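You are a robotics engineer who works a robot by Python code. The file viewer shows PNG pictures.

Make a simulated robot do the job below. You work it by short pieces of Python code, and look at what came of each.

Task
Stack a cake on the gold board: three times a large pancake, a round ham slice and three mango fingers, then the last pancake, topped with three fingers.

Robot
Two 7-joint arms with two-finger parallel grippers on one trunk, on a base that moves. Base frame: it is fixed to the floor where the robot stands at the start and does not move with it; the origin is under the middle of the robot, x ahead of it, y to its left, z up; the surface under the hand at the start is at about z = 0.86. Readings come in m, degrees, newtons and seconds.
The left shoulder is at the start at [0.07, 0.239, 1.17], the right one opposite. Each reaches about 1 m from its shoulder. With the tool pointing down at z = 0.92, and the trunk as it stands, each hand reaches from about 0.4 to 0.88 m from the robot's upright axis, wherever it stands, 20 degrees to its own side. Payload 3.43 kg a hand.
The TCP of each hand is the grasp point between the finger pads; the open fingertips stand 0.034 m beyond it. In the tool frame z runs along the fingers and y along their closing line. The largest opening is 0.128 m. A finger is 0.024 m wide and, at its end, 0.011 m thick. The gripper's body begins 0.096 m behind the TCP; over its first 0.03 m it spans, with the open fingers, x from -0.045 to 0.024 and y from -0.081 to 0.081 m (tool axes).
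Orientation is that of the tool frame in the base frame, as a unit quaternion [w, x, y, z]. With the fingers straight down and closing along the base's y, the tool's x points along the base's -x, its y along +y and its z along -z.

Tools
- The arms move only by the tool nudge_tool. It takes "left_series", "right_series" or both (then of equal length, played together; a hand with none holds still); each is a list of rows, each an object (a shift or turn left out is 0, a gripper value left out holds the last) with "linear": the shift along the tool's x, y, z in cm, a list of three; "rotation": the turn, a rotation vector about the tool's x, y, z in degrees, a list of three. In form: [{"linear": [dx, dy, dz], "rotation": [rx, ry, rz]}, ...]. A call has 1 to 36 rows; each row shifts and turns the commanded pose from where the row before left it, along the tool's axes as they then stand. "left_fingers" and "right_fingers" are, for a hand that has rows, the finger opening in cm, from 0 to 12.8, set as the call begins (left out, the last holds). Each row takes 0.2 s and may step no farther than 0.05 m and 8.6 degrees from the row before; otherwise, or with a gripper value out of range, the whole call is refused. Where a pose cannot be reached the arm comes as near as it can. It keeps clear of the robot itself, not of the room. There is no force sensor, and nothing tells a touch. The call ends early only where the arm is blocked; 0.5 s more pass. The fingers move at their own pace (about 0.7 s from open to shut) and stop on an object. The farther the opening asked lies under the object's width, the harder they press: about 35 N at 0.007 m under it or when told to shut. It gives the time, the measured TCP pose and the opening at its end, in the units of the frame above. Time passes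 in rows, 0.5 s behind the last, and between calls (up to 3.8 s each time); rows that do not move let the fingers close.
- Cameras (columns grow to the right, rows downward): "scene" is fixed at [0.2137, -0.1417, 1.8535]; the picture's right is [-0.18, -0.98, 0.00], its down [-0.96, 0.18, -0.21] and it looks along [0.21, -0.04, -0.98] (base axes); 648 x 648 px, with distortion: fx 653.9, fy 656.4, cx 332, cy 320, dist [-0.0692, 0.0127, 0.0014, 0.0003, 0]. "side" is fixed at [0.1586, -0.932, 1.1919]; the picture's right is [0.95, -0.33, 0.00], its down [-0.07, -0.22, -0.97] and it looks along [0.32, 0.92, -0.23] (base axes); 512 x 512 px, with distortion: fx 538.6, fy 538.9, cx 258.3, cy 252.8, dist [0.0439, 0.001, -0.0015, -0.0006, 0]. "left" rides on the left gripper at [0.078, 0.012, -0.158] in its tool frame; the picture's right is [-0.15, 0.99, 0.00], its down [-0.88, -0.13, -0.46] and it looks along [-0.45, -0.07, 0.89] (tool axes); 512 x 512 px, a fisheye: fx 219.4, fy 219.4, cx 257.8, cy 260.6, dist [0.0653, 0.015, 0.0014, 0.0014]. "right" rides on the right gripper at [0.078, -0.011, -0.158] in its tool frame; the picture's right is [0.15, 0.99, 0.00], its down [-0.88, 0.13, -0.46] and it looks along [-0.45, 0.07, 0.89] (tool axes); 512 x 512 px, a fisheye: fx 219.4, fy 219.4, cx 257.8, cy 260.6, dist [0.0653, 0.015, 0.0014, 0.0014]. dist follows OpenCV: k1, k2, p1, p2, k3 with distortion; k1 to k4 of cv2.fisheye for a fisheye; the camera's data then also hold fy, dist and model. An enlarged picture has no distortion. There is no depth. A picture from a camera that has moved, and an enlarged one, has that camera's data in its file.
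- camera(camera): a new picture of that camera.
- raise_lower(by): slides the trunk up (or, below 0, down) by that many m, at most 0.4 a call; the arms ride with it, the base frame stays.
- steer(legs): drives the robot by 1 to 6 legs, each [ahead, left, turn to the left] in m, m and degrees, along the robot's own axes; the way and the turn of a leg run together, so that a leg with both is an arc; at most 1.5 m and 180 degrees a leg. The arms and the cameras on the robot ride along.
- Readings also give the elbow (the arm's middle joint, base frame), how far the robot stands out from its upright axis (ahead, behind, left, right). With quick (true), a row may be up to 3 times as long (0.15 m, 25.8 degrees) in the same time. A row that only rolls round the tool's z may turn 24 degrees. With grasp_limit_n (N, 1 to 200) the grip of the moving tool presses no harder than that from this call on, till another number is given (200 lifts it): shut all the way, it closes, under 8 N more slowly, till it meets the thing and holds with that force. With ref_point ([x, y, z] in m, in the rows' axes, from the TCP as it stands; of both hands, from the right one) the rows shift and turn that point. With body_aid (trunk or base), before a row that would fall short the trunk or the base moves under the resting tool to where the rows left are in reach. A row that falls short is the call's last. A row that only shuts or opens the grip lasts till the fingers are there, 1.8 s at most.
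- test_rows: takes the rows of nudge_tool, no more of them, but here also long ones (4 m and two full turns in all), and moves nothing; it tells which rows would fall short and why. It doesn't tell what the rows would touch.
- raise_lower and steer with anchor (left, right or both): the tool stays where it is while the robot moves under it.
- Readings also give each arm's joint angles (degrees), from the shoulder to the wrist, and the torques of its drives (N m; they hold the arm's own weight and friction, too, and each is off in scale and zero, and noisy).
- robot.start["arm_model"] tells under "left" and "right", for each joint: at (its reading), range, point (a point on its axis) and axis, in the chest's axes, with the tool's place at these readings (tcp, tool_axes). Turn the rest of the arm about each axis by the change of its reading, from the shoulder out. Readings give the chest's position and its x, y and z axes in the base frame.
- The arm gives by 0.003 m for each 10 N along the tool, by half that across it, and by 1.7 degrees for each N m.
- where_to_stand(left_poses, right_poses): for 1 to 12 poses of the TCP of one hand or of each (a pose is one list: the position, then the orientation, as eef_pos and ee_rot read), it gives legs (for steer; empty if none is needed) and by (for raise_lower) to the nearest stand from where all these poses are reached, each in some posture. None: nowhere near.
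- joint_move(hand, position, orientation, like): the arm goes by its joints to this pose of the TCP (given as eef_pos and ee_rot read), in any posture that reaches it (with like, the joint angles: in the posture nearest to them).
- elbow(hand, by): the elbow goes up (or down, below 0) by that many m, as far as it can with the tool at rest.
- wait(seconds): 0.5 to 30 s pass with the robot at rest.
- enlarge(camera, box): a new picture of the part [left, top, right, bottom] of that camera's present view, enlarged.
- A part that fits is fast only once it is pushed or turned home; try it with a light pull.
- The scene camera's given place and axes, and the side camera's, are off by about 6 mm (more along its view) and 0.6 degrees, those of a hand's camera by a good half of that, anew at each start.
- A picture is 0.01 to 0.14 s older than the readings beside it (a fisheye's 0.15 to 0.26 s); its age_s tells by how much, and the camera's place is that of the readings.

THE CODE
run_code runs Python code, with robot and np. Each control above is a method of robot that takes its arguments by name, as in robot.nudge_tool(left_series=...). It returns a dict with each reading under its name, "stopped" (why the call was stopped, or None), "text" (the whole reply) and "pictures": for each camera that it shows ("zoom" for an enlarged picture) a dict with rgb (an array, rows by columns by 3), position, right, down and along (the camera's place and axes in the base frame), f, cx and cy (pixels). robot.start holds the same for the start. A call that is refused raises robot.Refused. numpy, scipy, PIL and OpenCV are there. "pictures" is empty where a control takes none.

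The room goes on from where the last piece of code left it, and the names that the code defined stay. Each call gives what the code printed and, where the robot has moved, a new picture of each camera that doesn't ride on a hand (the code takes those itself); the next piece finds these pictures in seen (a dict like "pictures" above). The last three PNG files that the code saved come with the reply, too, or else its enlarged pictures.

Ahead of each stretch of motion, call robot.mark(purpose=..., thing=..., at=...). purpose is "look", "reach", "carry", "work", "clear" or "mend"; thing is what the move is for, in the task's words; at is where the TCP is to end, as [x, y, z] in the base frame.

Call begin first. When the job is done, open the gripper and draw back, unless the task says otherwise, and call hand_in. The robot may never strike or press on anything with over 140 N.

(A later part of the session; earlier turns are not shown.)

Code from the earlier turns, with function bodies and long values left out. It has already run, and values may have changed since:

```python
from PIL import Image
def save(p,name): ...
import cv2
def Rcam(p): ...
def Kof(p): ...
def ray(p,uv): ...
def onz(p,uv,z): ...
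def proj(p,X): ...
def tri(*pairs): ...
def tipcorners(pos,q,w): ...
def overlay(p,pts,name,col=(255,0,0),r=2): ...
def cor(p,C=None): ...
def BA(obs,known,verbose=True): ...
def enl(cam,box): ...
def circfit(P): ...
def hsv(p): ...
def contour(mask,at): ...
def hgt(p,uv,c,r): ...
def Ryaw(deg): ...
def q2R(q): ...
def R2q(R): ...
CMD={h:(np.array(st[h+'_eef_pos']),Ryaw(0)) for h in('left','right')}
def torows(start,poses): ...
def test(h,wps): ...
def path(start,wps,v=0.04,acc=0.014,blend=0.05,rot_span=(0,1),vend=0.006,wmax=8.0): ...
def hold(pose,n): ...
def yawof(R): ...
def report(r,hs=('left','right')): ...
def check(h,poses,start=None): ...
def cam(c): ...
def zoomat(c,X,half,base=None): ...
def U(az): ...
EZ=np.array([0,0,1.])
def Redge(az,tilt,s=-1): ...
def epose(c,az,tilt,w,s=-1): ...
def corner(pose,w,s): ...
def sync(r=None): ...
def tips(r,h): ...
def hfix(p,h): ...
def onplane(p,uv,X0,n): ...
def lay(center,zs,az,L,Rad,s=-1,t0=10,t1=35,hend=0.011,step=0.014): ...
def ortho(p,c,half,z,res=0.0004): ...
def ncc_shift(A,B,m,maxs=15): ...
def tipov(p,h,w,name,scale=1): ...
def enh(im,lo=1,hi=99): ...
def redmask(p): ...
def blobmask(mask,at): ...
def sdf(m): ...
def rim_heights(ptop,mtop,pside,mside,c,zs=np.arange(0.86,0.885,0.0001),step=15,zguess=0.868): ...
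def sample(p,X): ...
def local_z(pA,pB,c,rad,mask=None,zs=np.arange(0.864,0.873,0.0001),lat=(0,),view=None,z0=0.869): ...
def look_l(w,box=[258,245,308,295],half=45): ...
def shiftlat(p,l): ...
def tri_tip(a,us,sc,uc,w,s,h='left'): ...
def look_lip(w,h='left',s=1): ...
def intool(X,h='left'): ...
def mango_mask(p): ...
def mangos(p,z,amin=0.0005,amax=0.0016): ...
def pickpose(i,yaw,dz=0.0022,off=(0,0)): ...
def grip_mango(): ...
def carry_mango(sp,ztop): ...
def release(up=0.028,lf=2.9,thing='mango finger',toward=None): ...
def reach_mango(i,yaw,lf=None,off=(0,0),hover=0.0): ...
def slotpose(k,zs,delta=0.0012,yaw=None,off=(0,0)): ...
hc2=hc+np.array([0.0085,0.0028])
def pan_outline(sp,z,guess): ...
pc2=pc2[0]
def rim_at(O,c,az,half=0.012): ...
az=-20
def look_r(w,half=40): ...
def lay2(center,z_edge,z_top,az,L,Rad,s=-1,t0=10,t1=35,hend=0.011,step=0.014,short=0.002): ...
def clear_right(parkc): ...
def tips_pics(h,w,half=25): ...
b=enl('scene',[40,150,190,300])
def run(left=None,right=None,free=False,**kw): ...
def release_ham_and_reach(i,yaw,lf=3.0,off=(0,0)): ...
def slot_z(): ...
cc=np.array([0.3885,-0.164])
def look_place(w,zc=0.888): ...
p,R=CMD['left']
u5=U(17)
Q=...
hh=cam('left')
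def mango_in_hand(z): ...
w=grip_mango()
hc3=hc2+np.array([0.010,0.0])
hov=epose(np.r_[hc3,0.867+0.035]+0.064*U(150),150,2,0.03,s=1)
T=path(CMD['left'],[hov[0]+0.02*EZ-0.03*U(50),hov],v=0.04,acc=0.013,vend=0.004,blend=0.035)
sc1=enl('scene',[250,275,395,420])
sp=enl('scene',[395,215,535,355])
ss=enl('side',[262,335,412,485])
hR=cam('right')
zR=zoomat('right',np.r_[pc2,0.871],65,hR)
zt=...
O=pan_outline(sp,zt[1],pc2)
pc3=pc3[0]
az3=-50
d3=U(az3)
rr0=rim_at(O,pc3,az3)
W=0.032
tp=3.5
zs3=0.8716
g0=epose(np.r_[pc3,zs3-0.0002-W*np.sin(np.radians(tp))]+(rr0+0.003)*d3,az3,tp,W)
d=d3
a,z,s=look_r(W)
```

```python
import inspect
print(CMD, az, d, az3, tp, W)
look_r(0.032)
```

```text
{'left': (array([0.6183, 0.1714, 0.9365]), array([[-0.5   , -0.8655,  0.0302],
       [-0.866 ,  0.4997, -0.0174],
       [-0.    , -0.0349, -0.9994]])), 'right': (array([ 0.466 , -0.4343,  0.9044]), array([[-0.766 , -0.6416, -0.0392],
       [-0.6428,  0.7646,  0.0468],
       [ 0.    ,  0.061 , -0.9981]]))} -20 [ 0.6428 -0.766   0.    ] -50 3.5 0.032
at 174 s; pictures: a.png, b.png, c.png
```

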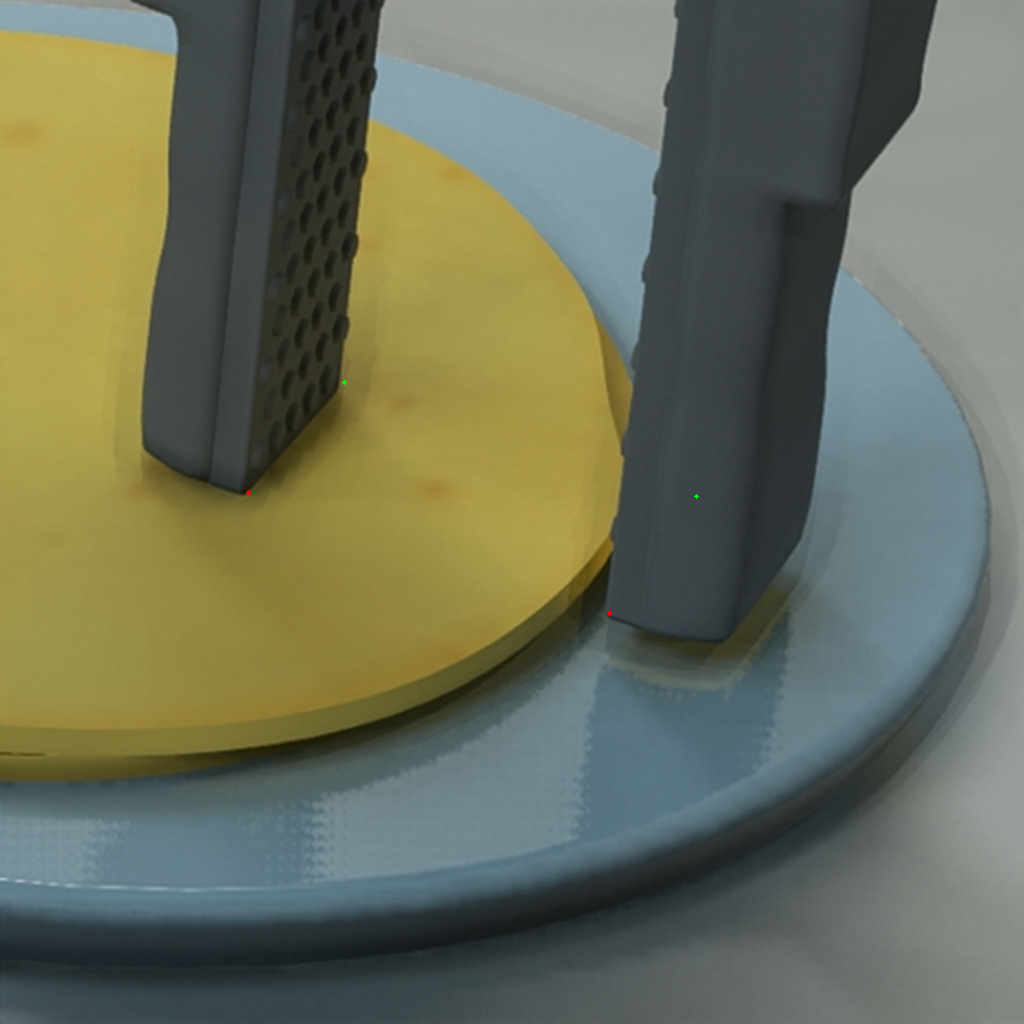

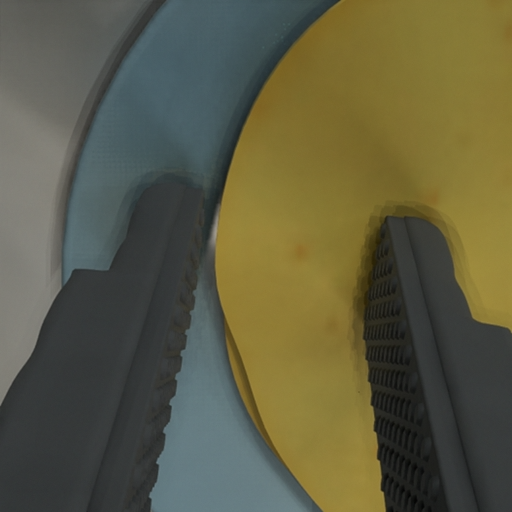

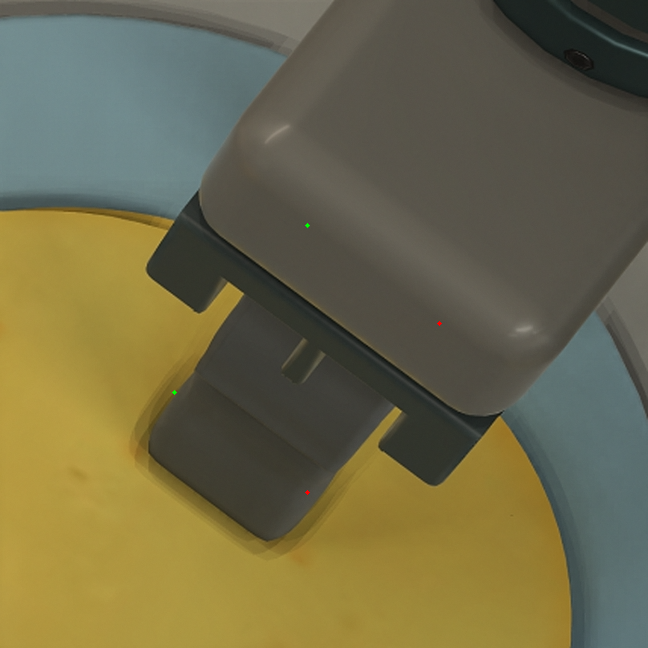

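```python
def ipose(c,az,tilt,w,s=-1): return epose(c,az,tilt,-w,s)
ci=corner(CMD['right'],-0.032,-1); print(ci)
ci=ci-0.0006*EZ
S=[ipose(ci,az3,3.5,0.032),ipose(ci,az3,3.8,0.028),ipose(ci,az3,4.2,0.024),ipose(ci,az3,4.6,0.022)]
for q,w in zip(S,(0.032,0.028,0.024,0.022)): print(corner(q,w,-1))
robot.mark(purpose='reach',thing='large pancake',at=list(S[-1][0]))
r=run(right=S,rf=2.2,grasp_limit_n=3)
look_r(0.022)
```

```text
[ 0.4544 -0.4205  0.8714]
[ 0.4749 -0.445   0.8688]
[ 0.4723 -0.4419  0.8689]
[ 0.4698 -0.4388  0.869 ]
[ 0.4685 -0.4373  0.869 ]
right pos [0.4619, -0.4319, 0.9052] err mm [-1.3 -0.9  1.4] rot err [ 0.06 -0.07  0.02] yaw 40.0 grip 0.0215 q [-43.6, 114.2, 25.9, 119.0, 101.3, -64.1, -0.6] tq [14.86, 8.97, 7.68, -3.01, -0.15, 0.18, -0.14]
t 176.2 stopped None chest [0.0044, -0.0016, 1.1694]
at 176 s; pictures: scene, side, a.png, b.png, c.png
```

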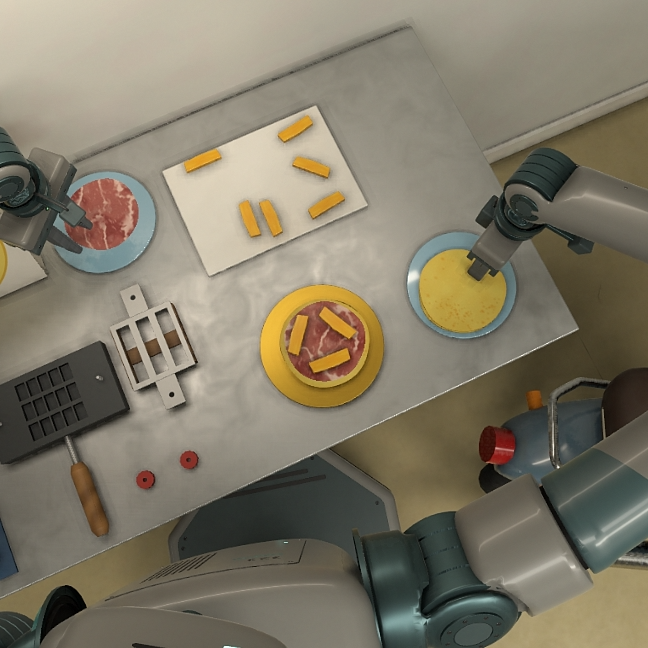

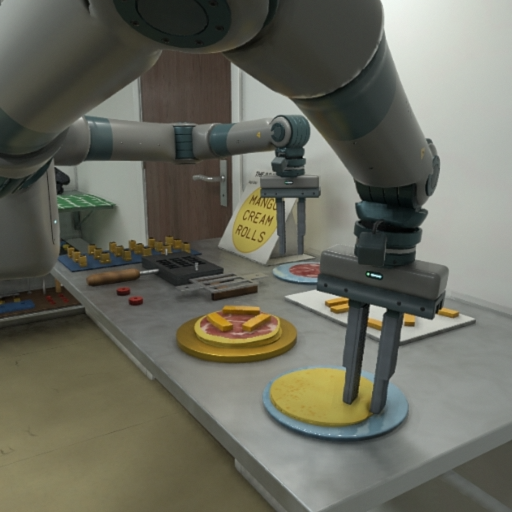

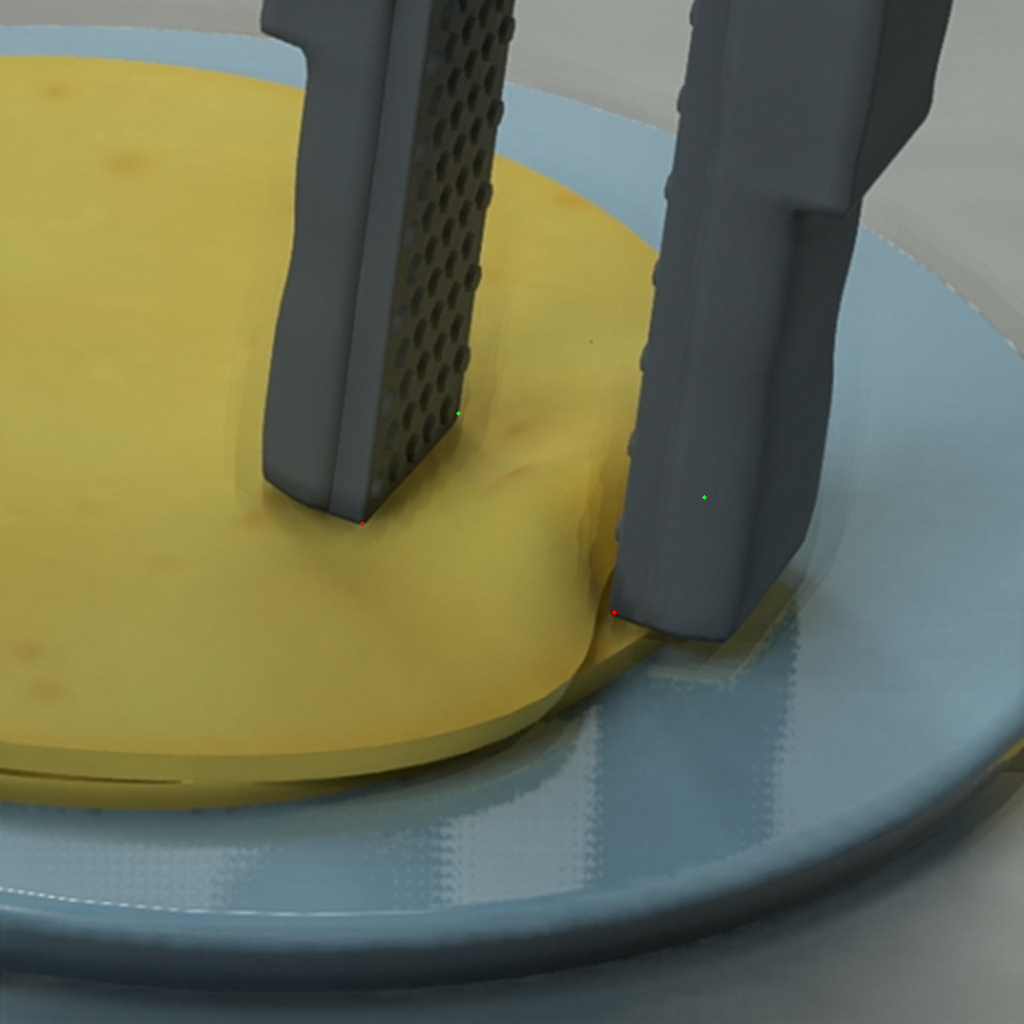

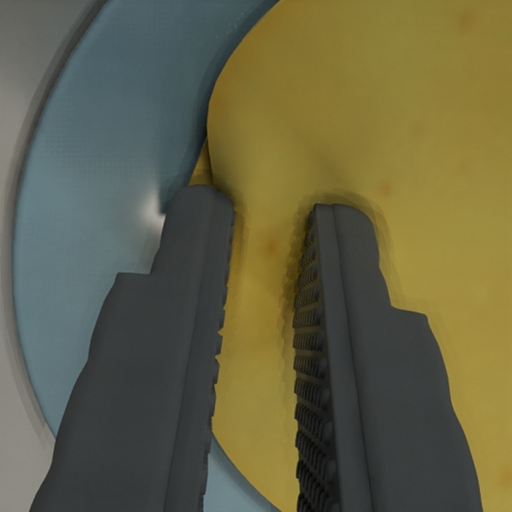

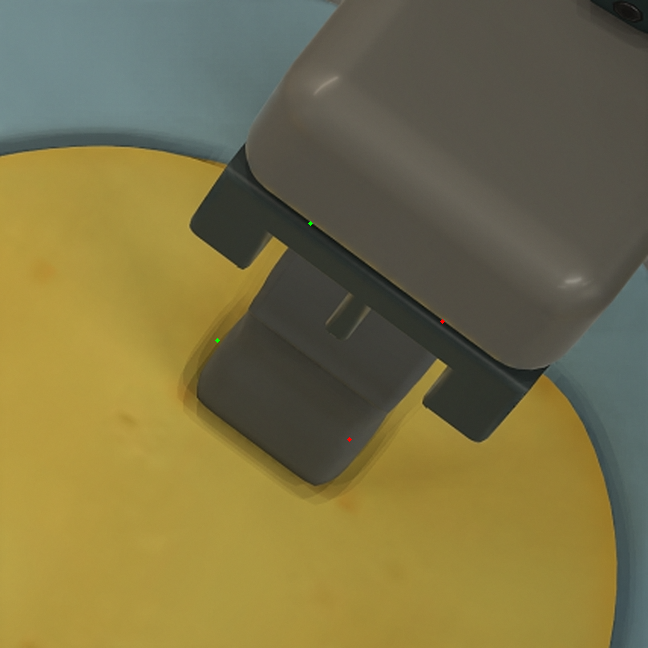

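```python
c=corner(CMD['right'],0.022,-1)
b=zoomat('side',c-0.008*d,22); Image.fromarray(cv2.resize(enh(b['rgb']),None,fx=2,fy=2,interpolation=cv2.INTER_CUBIC)).save('a.png')
hh=cam('right'); z=zoomat('right',c-0.01*d,30,hh); Image.fromarray(cv2.resize(enh(z['rgb']),None,fx=1.6,fy=1.6)).save('b.png')
```

```text
at 176 s; pictures: a.png, b.png
```

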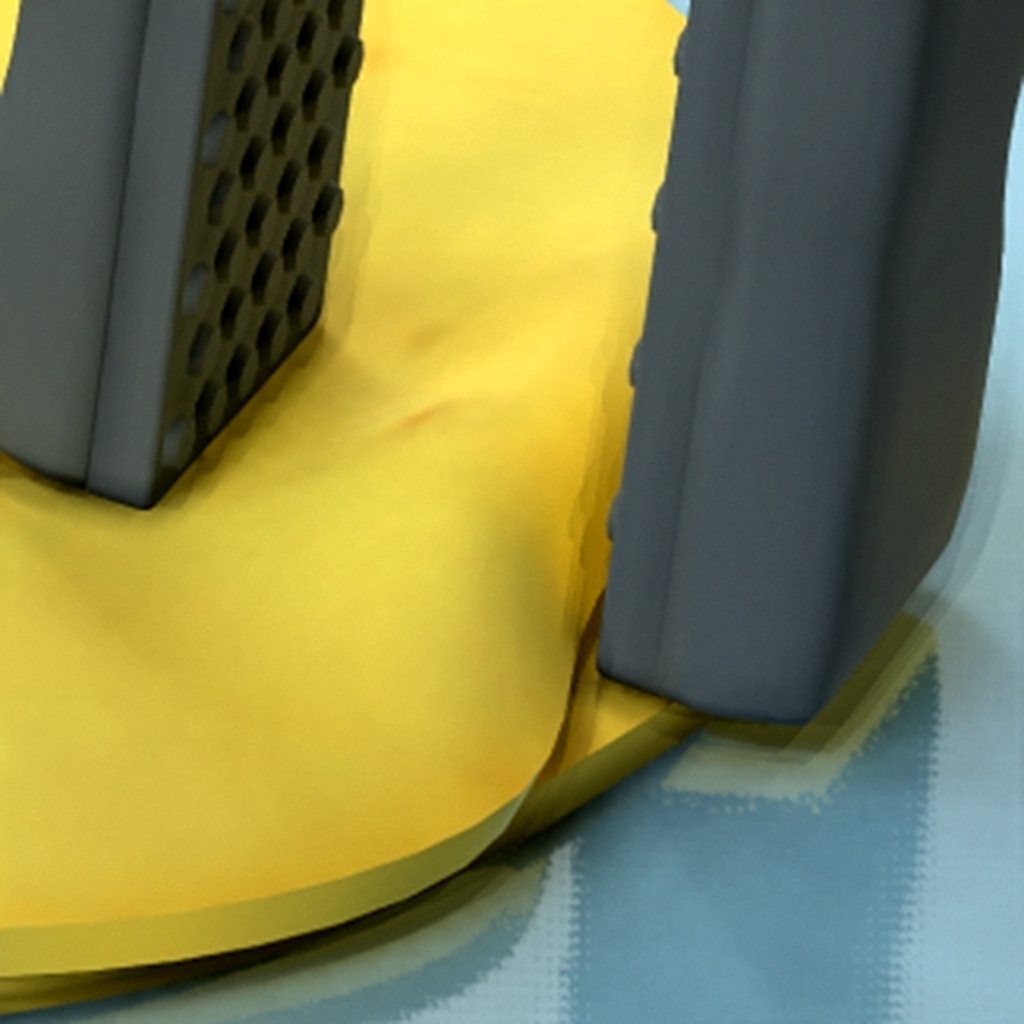

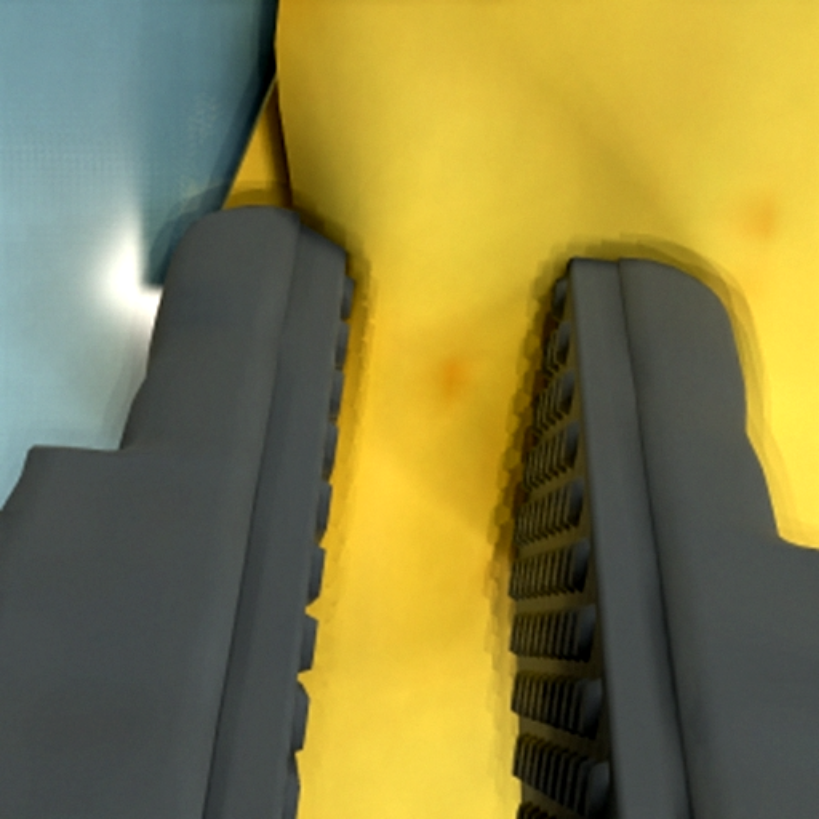

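```python
S=[]
for tau in (1.5,-3.5,-9,-13,-14.5):
    S.append(ipose(ci+max(0,-0.008*np.sin(np.radians(tau)))*EZ,az3,tau,0.022))
for q in S: print(corner(q,0.022,-1))
assert check('right',S)
robot.mark(purpose='reach',thing='large pancake',at=list(S[-1][0]))
r=run(right=S)
def look2(w):
    c=corner(CMD['right'],w,-1)
    b=zoomat('side',c-0.008*d,28); Image.fromarray(cv2.resize(enh(b['rgb']),None,fx=2,fy=2,interpolation=cv2.INTER_CUBIC)).save('a.png')
    hh=cam('right'); z=zoomat('right',c-0.01*d,35,hh); Image.fromarray(cv2.resize(enh(z['rgb']),None,fx=1.6,fy=1.6)).save('b.png')
look2(0.022)
```

```text
[ 0.4685 -0.4373  0.8702]
[ 0.4685 -0.4373  0.8726]
[ 0.4683 -0.4371  0.8755]
[ 0.4682 -0.4369  0.8775]
[ 0.4681 -0.4368  0.8783]
right 5 every row is in reach
right pos [0.4553, -0.4224, 0.9106] err mm [-0.4 -0.3  2.1] rot err [-0.06  0.02  0.19] yaw 40.0 grip 0.0215 q [-41.7, 118.9, 22.7, 133.7, 75.5, -64.9, 26.3] tq [14.4, 9.07, 6.72, -2.79, -0.18, 0.1, -0.05]
t 177.8 stopped None chest [0.0051, -0.0008, 1.1697]
at 178 s; pictures: scene, side, a.png, b.png
```

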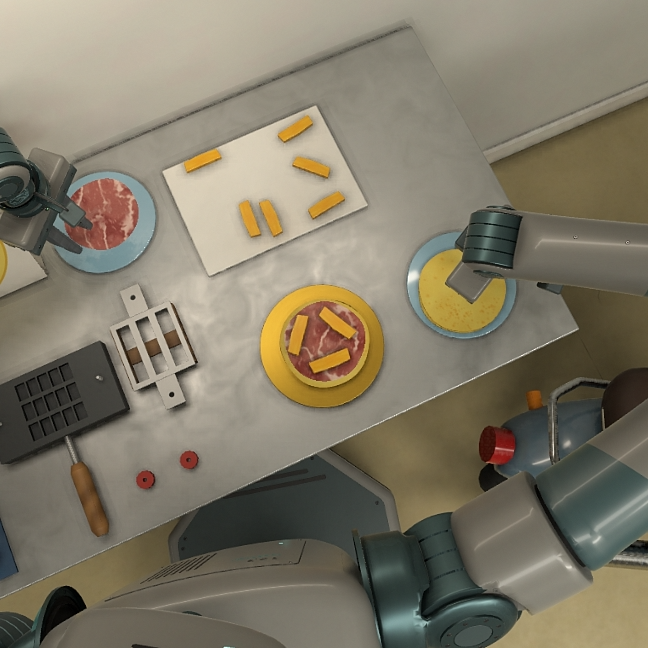

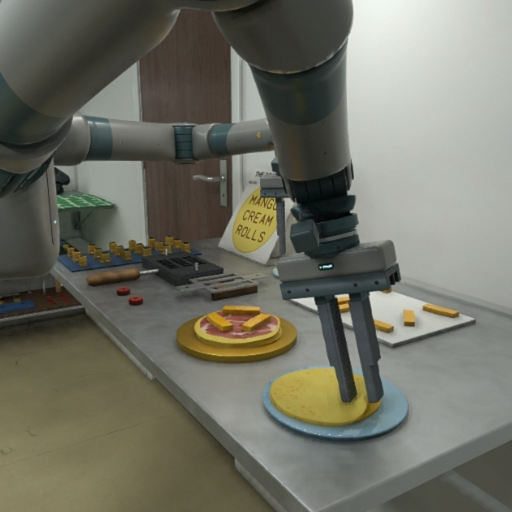

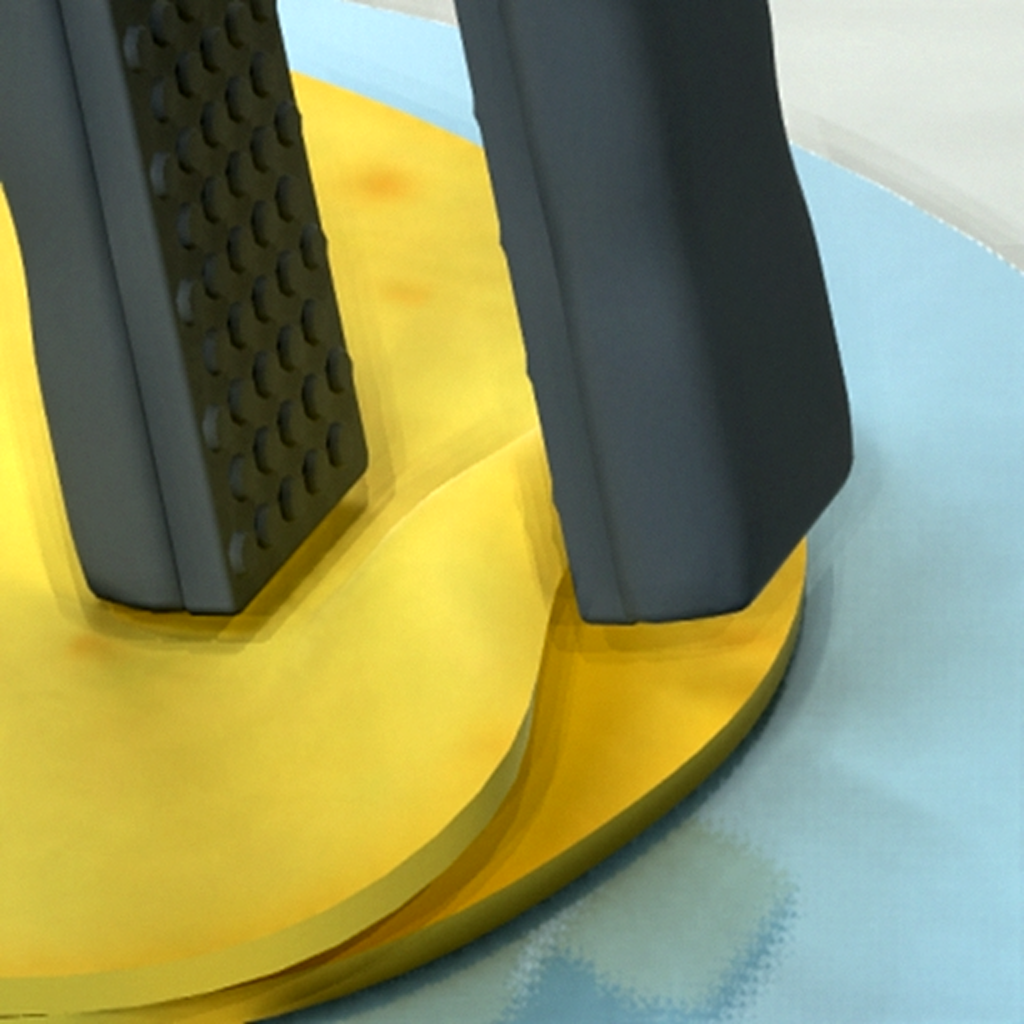

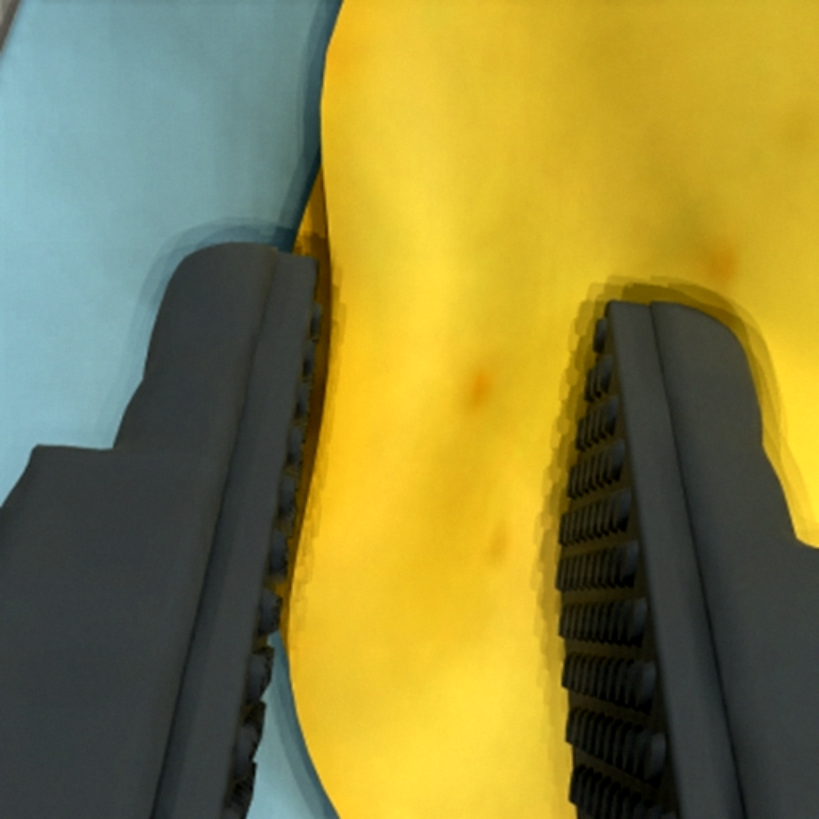

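```python
co=corner(CMD['right'],0.022,-1); print(co)
S=[epose(co-0.0015*d+0.001*EZ,az3,-12,0.022),epose(co-0.0035*d+0.0022*EZ,az3,-7,0.022),epose(co-0.0055*d+0.0032*EZ,az3,-2,0.022),epose(co-0.007*d+0.0038*EZ,az3,2,0.022),epose(co-0.008*d+0.004*EZ,az3,3.5,0.022)]
assert check('right',S)
robot.mark(purpose='reach',thing='large pancake',at=list(S[-1][0]))
r=run(right=S)
look2(0.022)
```

```text
[ 0.4681 -0.4368  0.8783]
right 5 every row is in reach
right pos [0.4555, -0.4243, 0.9182] err mm [-1.7 -0.4  1.3] rot err [ 0.05 -0.04  0.02] yaw 40.0 grip 0.0217 q [-40.5, 115.1, 24.1, 121.8, 100.7, -63.9, 2.3] tq [17.49, 10.49, 9.07, -3.38, -0.04, 0.0, -0.1]
t 179.3 stopped None chest [0.0041, -0.0018, 1.17]
at 179 s; pictures: scene, side, a.png, b.png
```

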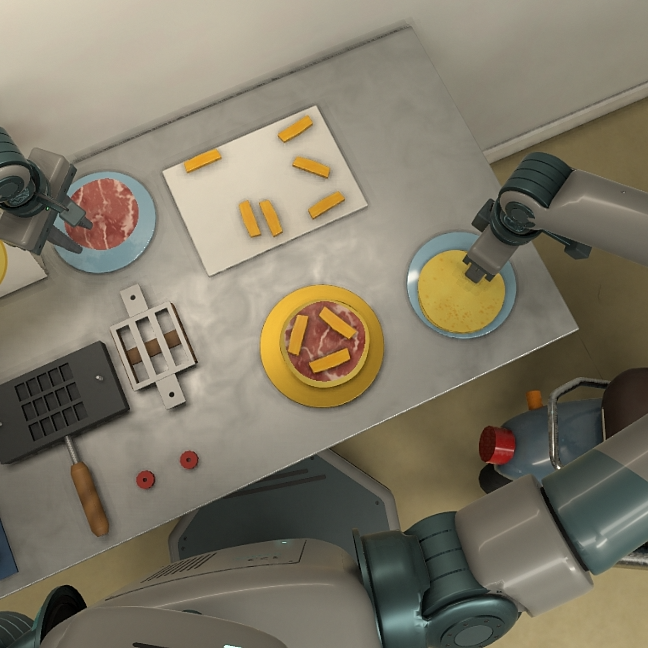

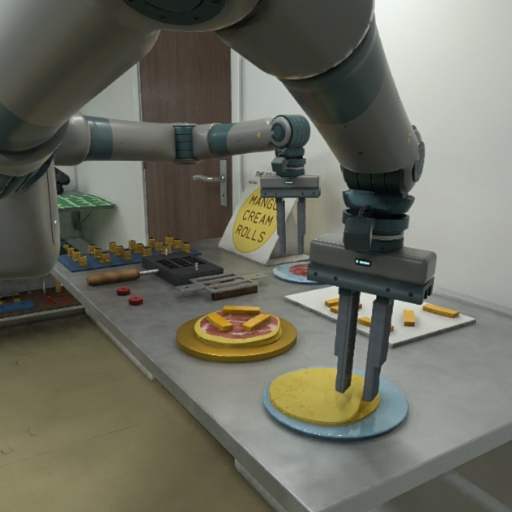

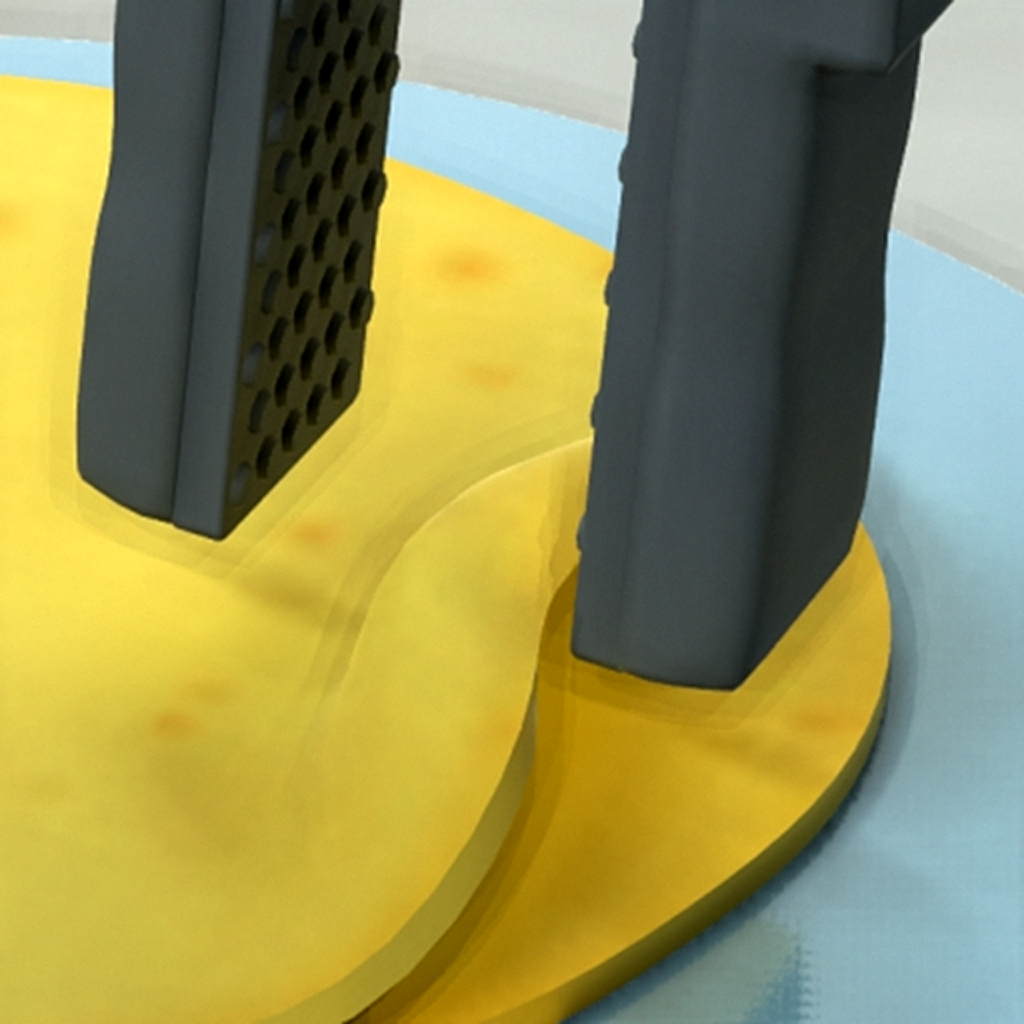

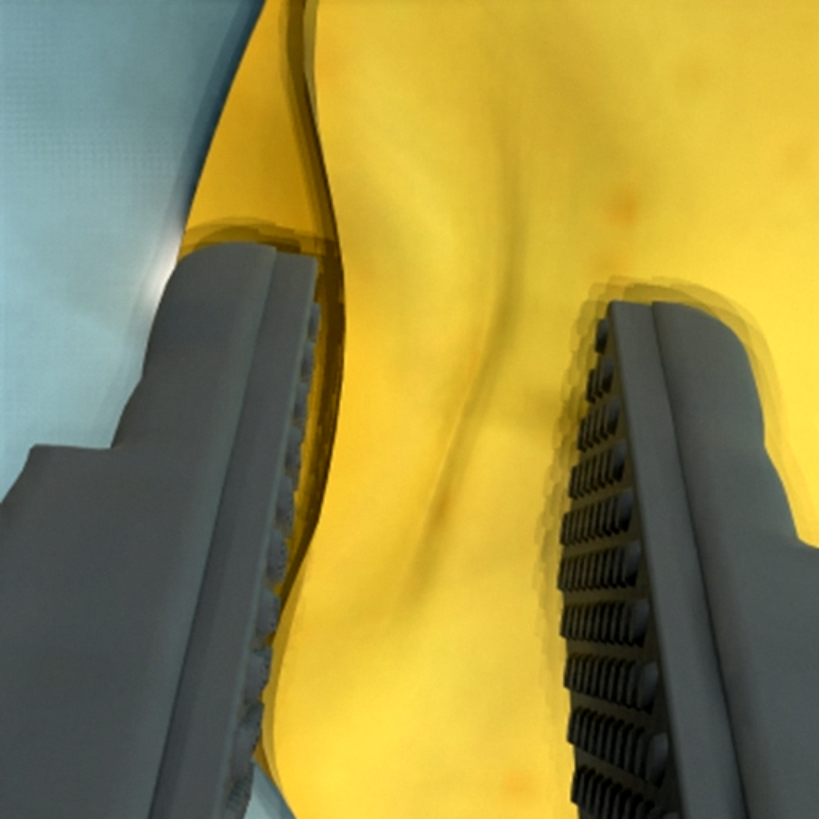

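```python
co=corner(CMD['right'],0.022,-1); print(co)
S=[epose(co-0.0004*d+0.0015*EZ,az3,4,0.022),epose(co-0.001*d+0.0038*EZ,az3,4.5,0.022),epose(co-0.0015*d+0.0055*EZ,az3,5,0.022)]
robot.mark(purpose='reach',thing='large pancake',at=list(S[-1][0]))
r=run(right=S)
look2(0.022)
```

```text
[ 0.4629 -0.4307  0.8823]
right pos [0.4542, -0.4239, 0.9224] err mm [-2.6 -0.5 -0.2] rot err [-0.22 -0.07 -0.08] yaw 40.0 grip 0.0217 q [-40.0, 114.8, 24.4, 121.0, 102.7, -65.0, 0.7] tq [17.94, 10.91, 9.35, -2.82, -0.01, 0.06, -0.19]
t 180.3 stopped None chest [0.0042, -0.0018, 1.17]
at 180 s; pictures: scene, side, a.png, b.png
```

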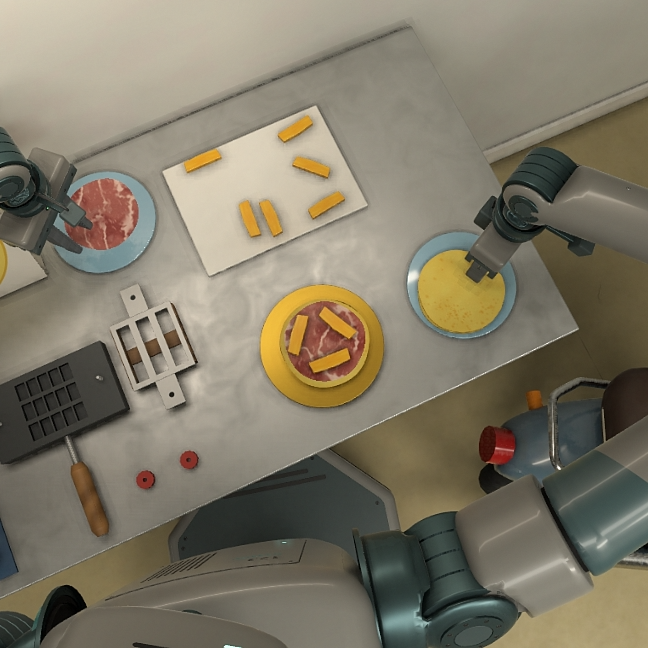

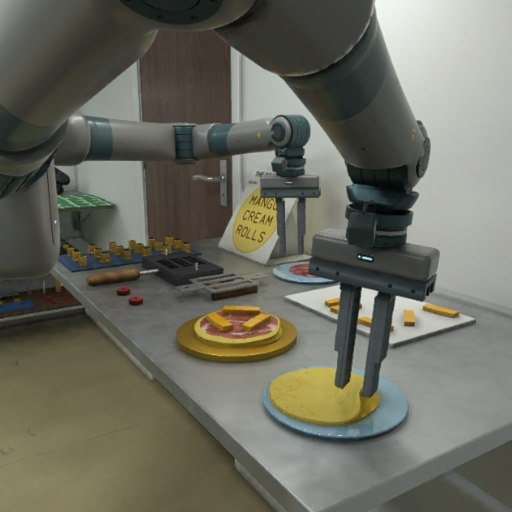

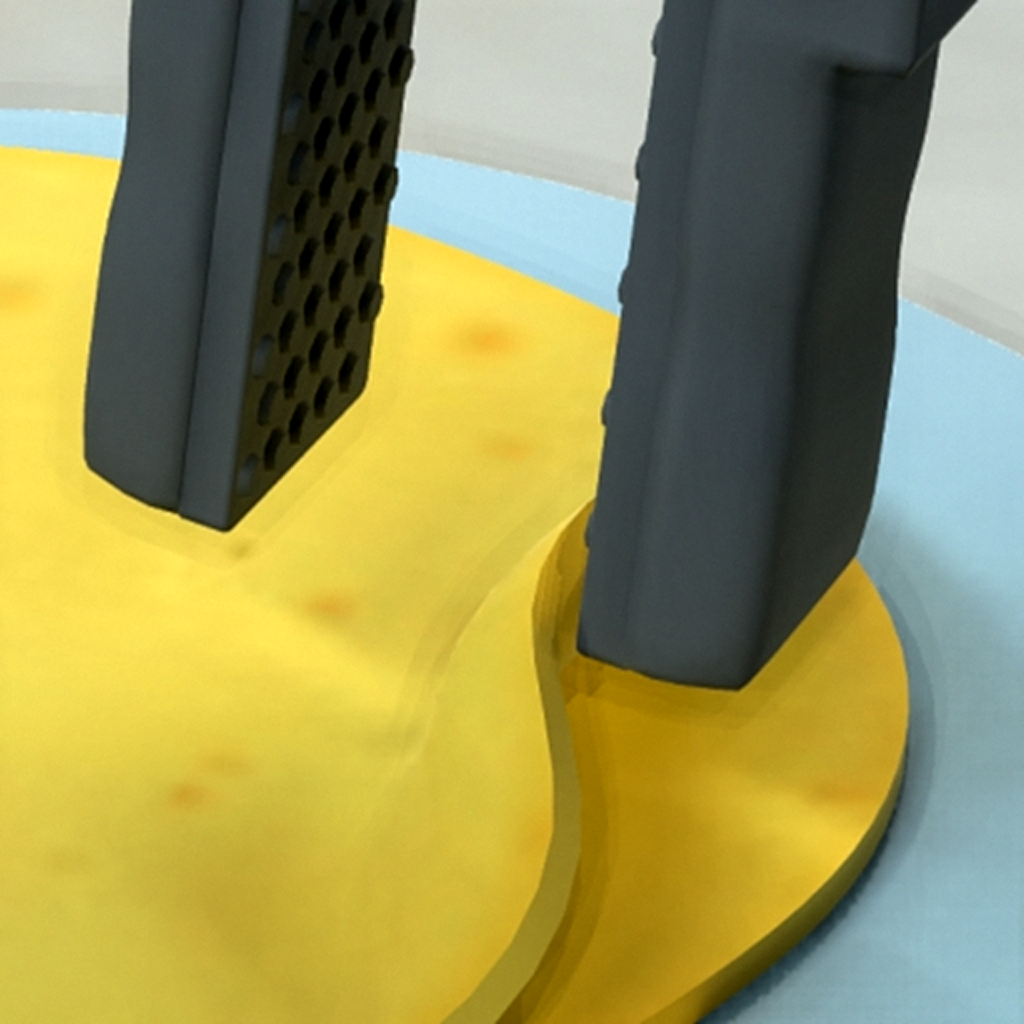

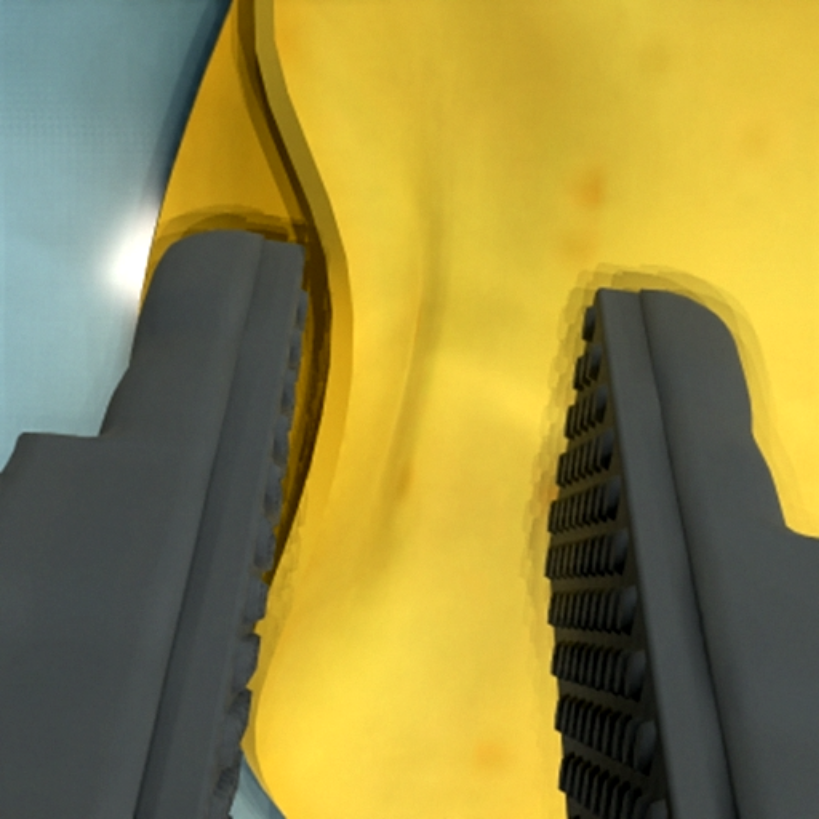

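```python
co=corner(CMD['right'],0.022,-1); print(co)
S=[epose(co-0.0005*EZ,az3,5,0.017),epose(co-0.0012*EZ,az3,5,0.0125),epose(co-0.002*EZ,az3,5,0.009),epose(co-0.0035*EZ,az3,5,0.008),epose(co-0.005*EZ,az3,5,0.008)]
robot.mark(purpose='reach',thing='large pancake',at=list(S[-1][0]))
r=run(right=S,rf=0.8,grasp_limit_n=3)
look2(0.008)
```

```text
[ 0.462  -0.4295  0.8878]
right pos [0.4587, -0.4294, 0.9162] err mm [-2.6 -0.6 -0.8] rot err [-0.15  0.08 -0.08] yaw 40.0 grip 0.0074 q [-41.0, 114.8, 24.3, 119.6, 102.9, -64.4, -0.7] tq [16.46, 10.58, 9.34, -3.28, -0.15, 0.09, -0.04]
t 181.6 stopped None chest [0.0042, -0.0019, 1.17]
at 182 s; pictures: scene, side, a.png, b.png
```

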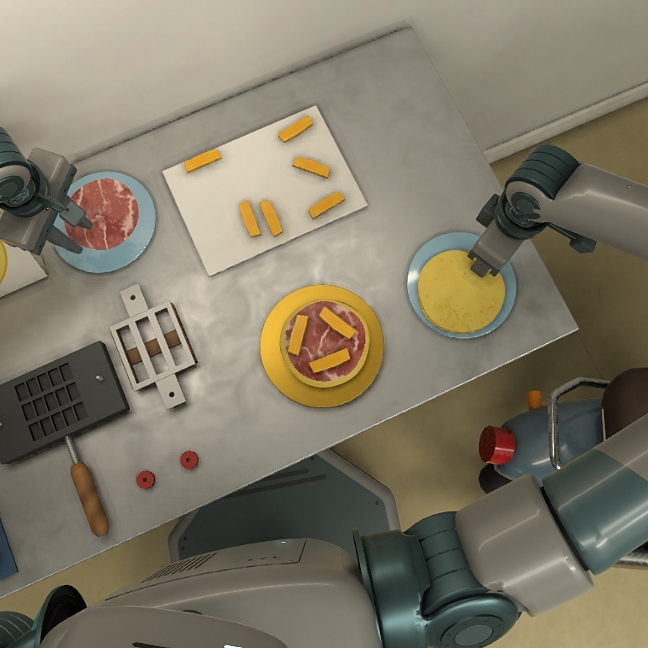

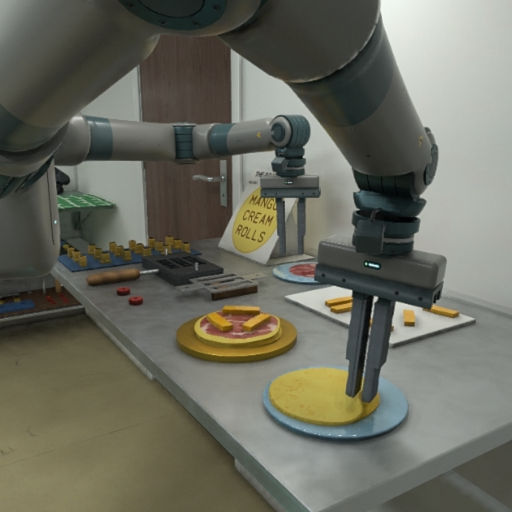

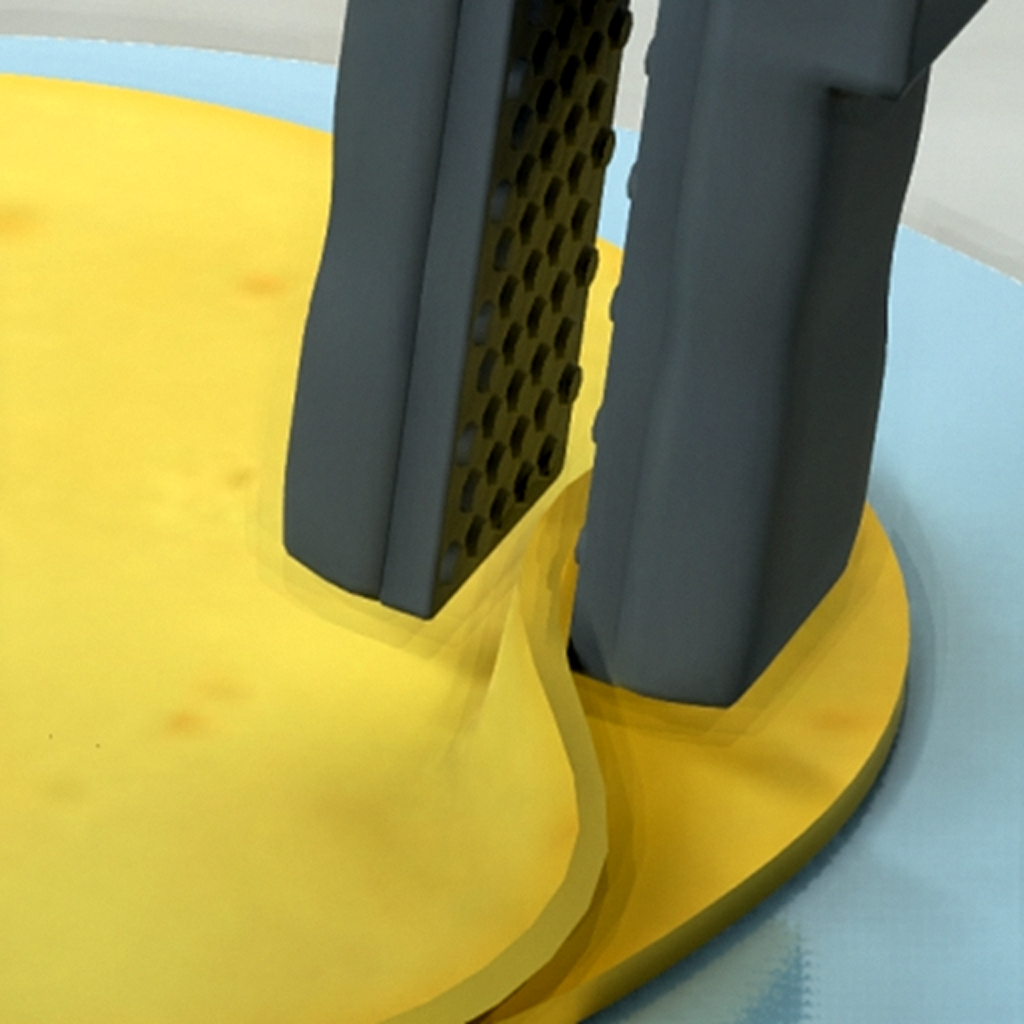

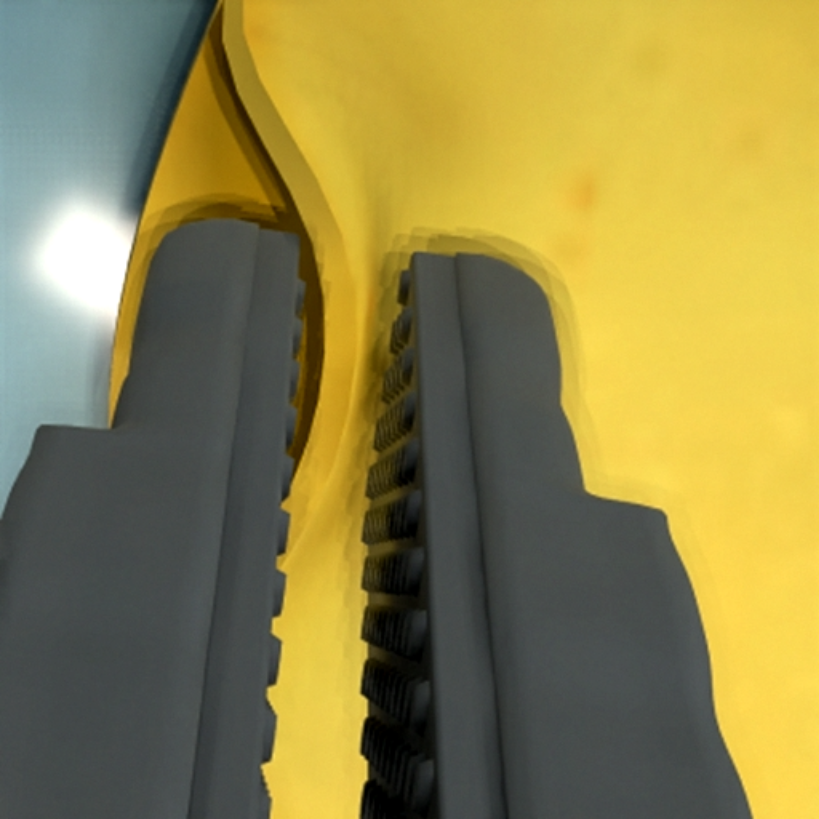

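```python
co=corner(CMD['right'],0.008,-1); print(co)
S=[epose(co-0.002*EZ,az3,5,0.008),epose(co-0.004*EZ,az3,5,0.008)]
robot.mark(purpose='reach',thing='large pancake',at=list(S[-1][0]))
r=run(right=S,quiet=True)
r=run(right=hold(CMD['right'],1),rf=0,grasp_limit_n=6)
look2(0.002)
```

```text
[ 0.462  -0.4295  0.8828]
right pos [0.4614, -0.429, 0.9121] err mm [ 0.1 -0.2 -0.9] rot err [-0.08  0.23 -0.07] yaw 40.0 grip 0.0021 q [-41.8, 115.1, 24.3, 119.4, 102.7, -63.8, -0.6] tq [17.12, 10.42, 9.43, -3.35, 0.02, 0.16, -0.08]
t 183.0 stopped None chest [0.0043, -0.0019, 1.17]
at 183 s; pictures: scene, side, a.png, b.png
```

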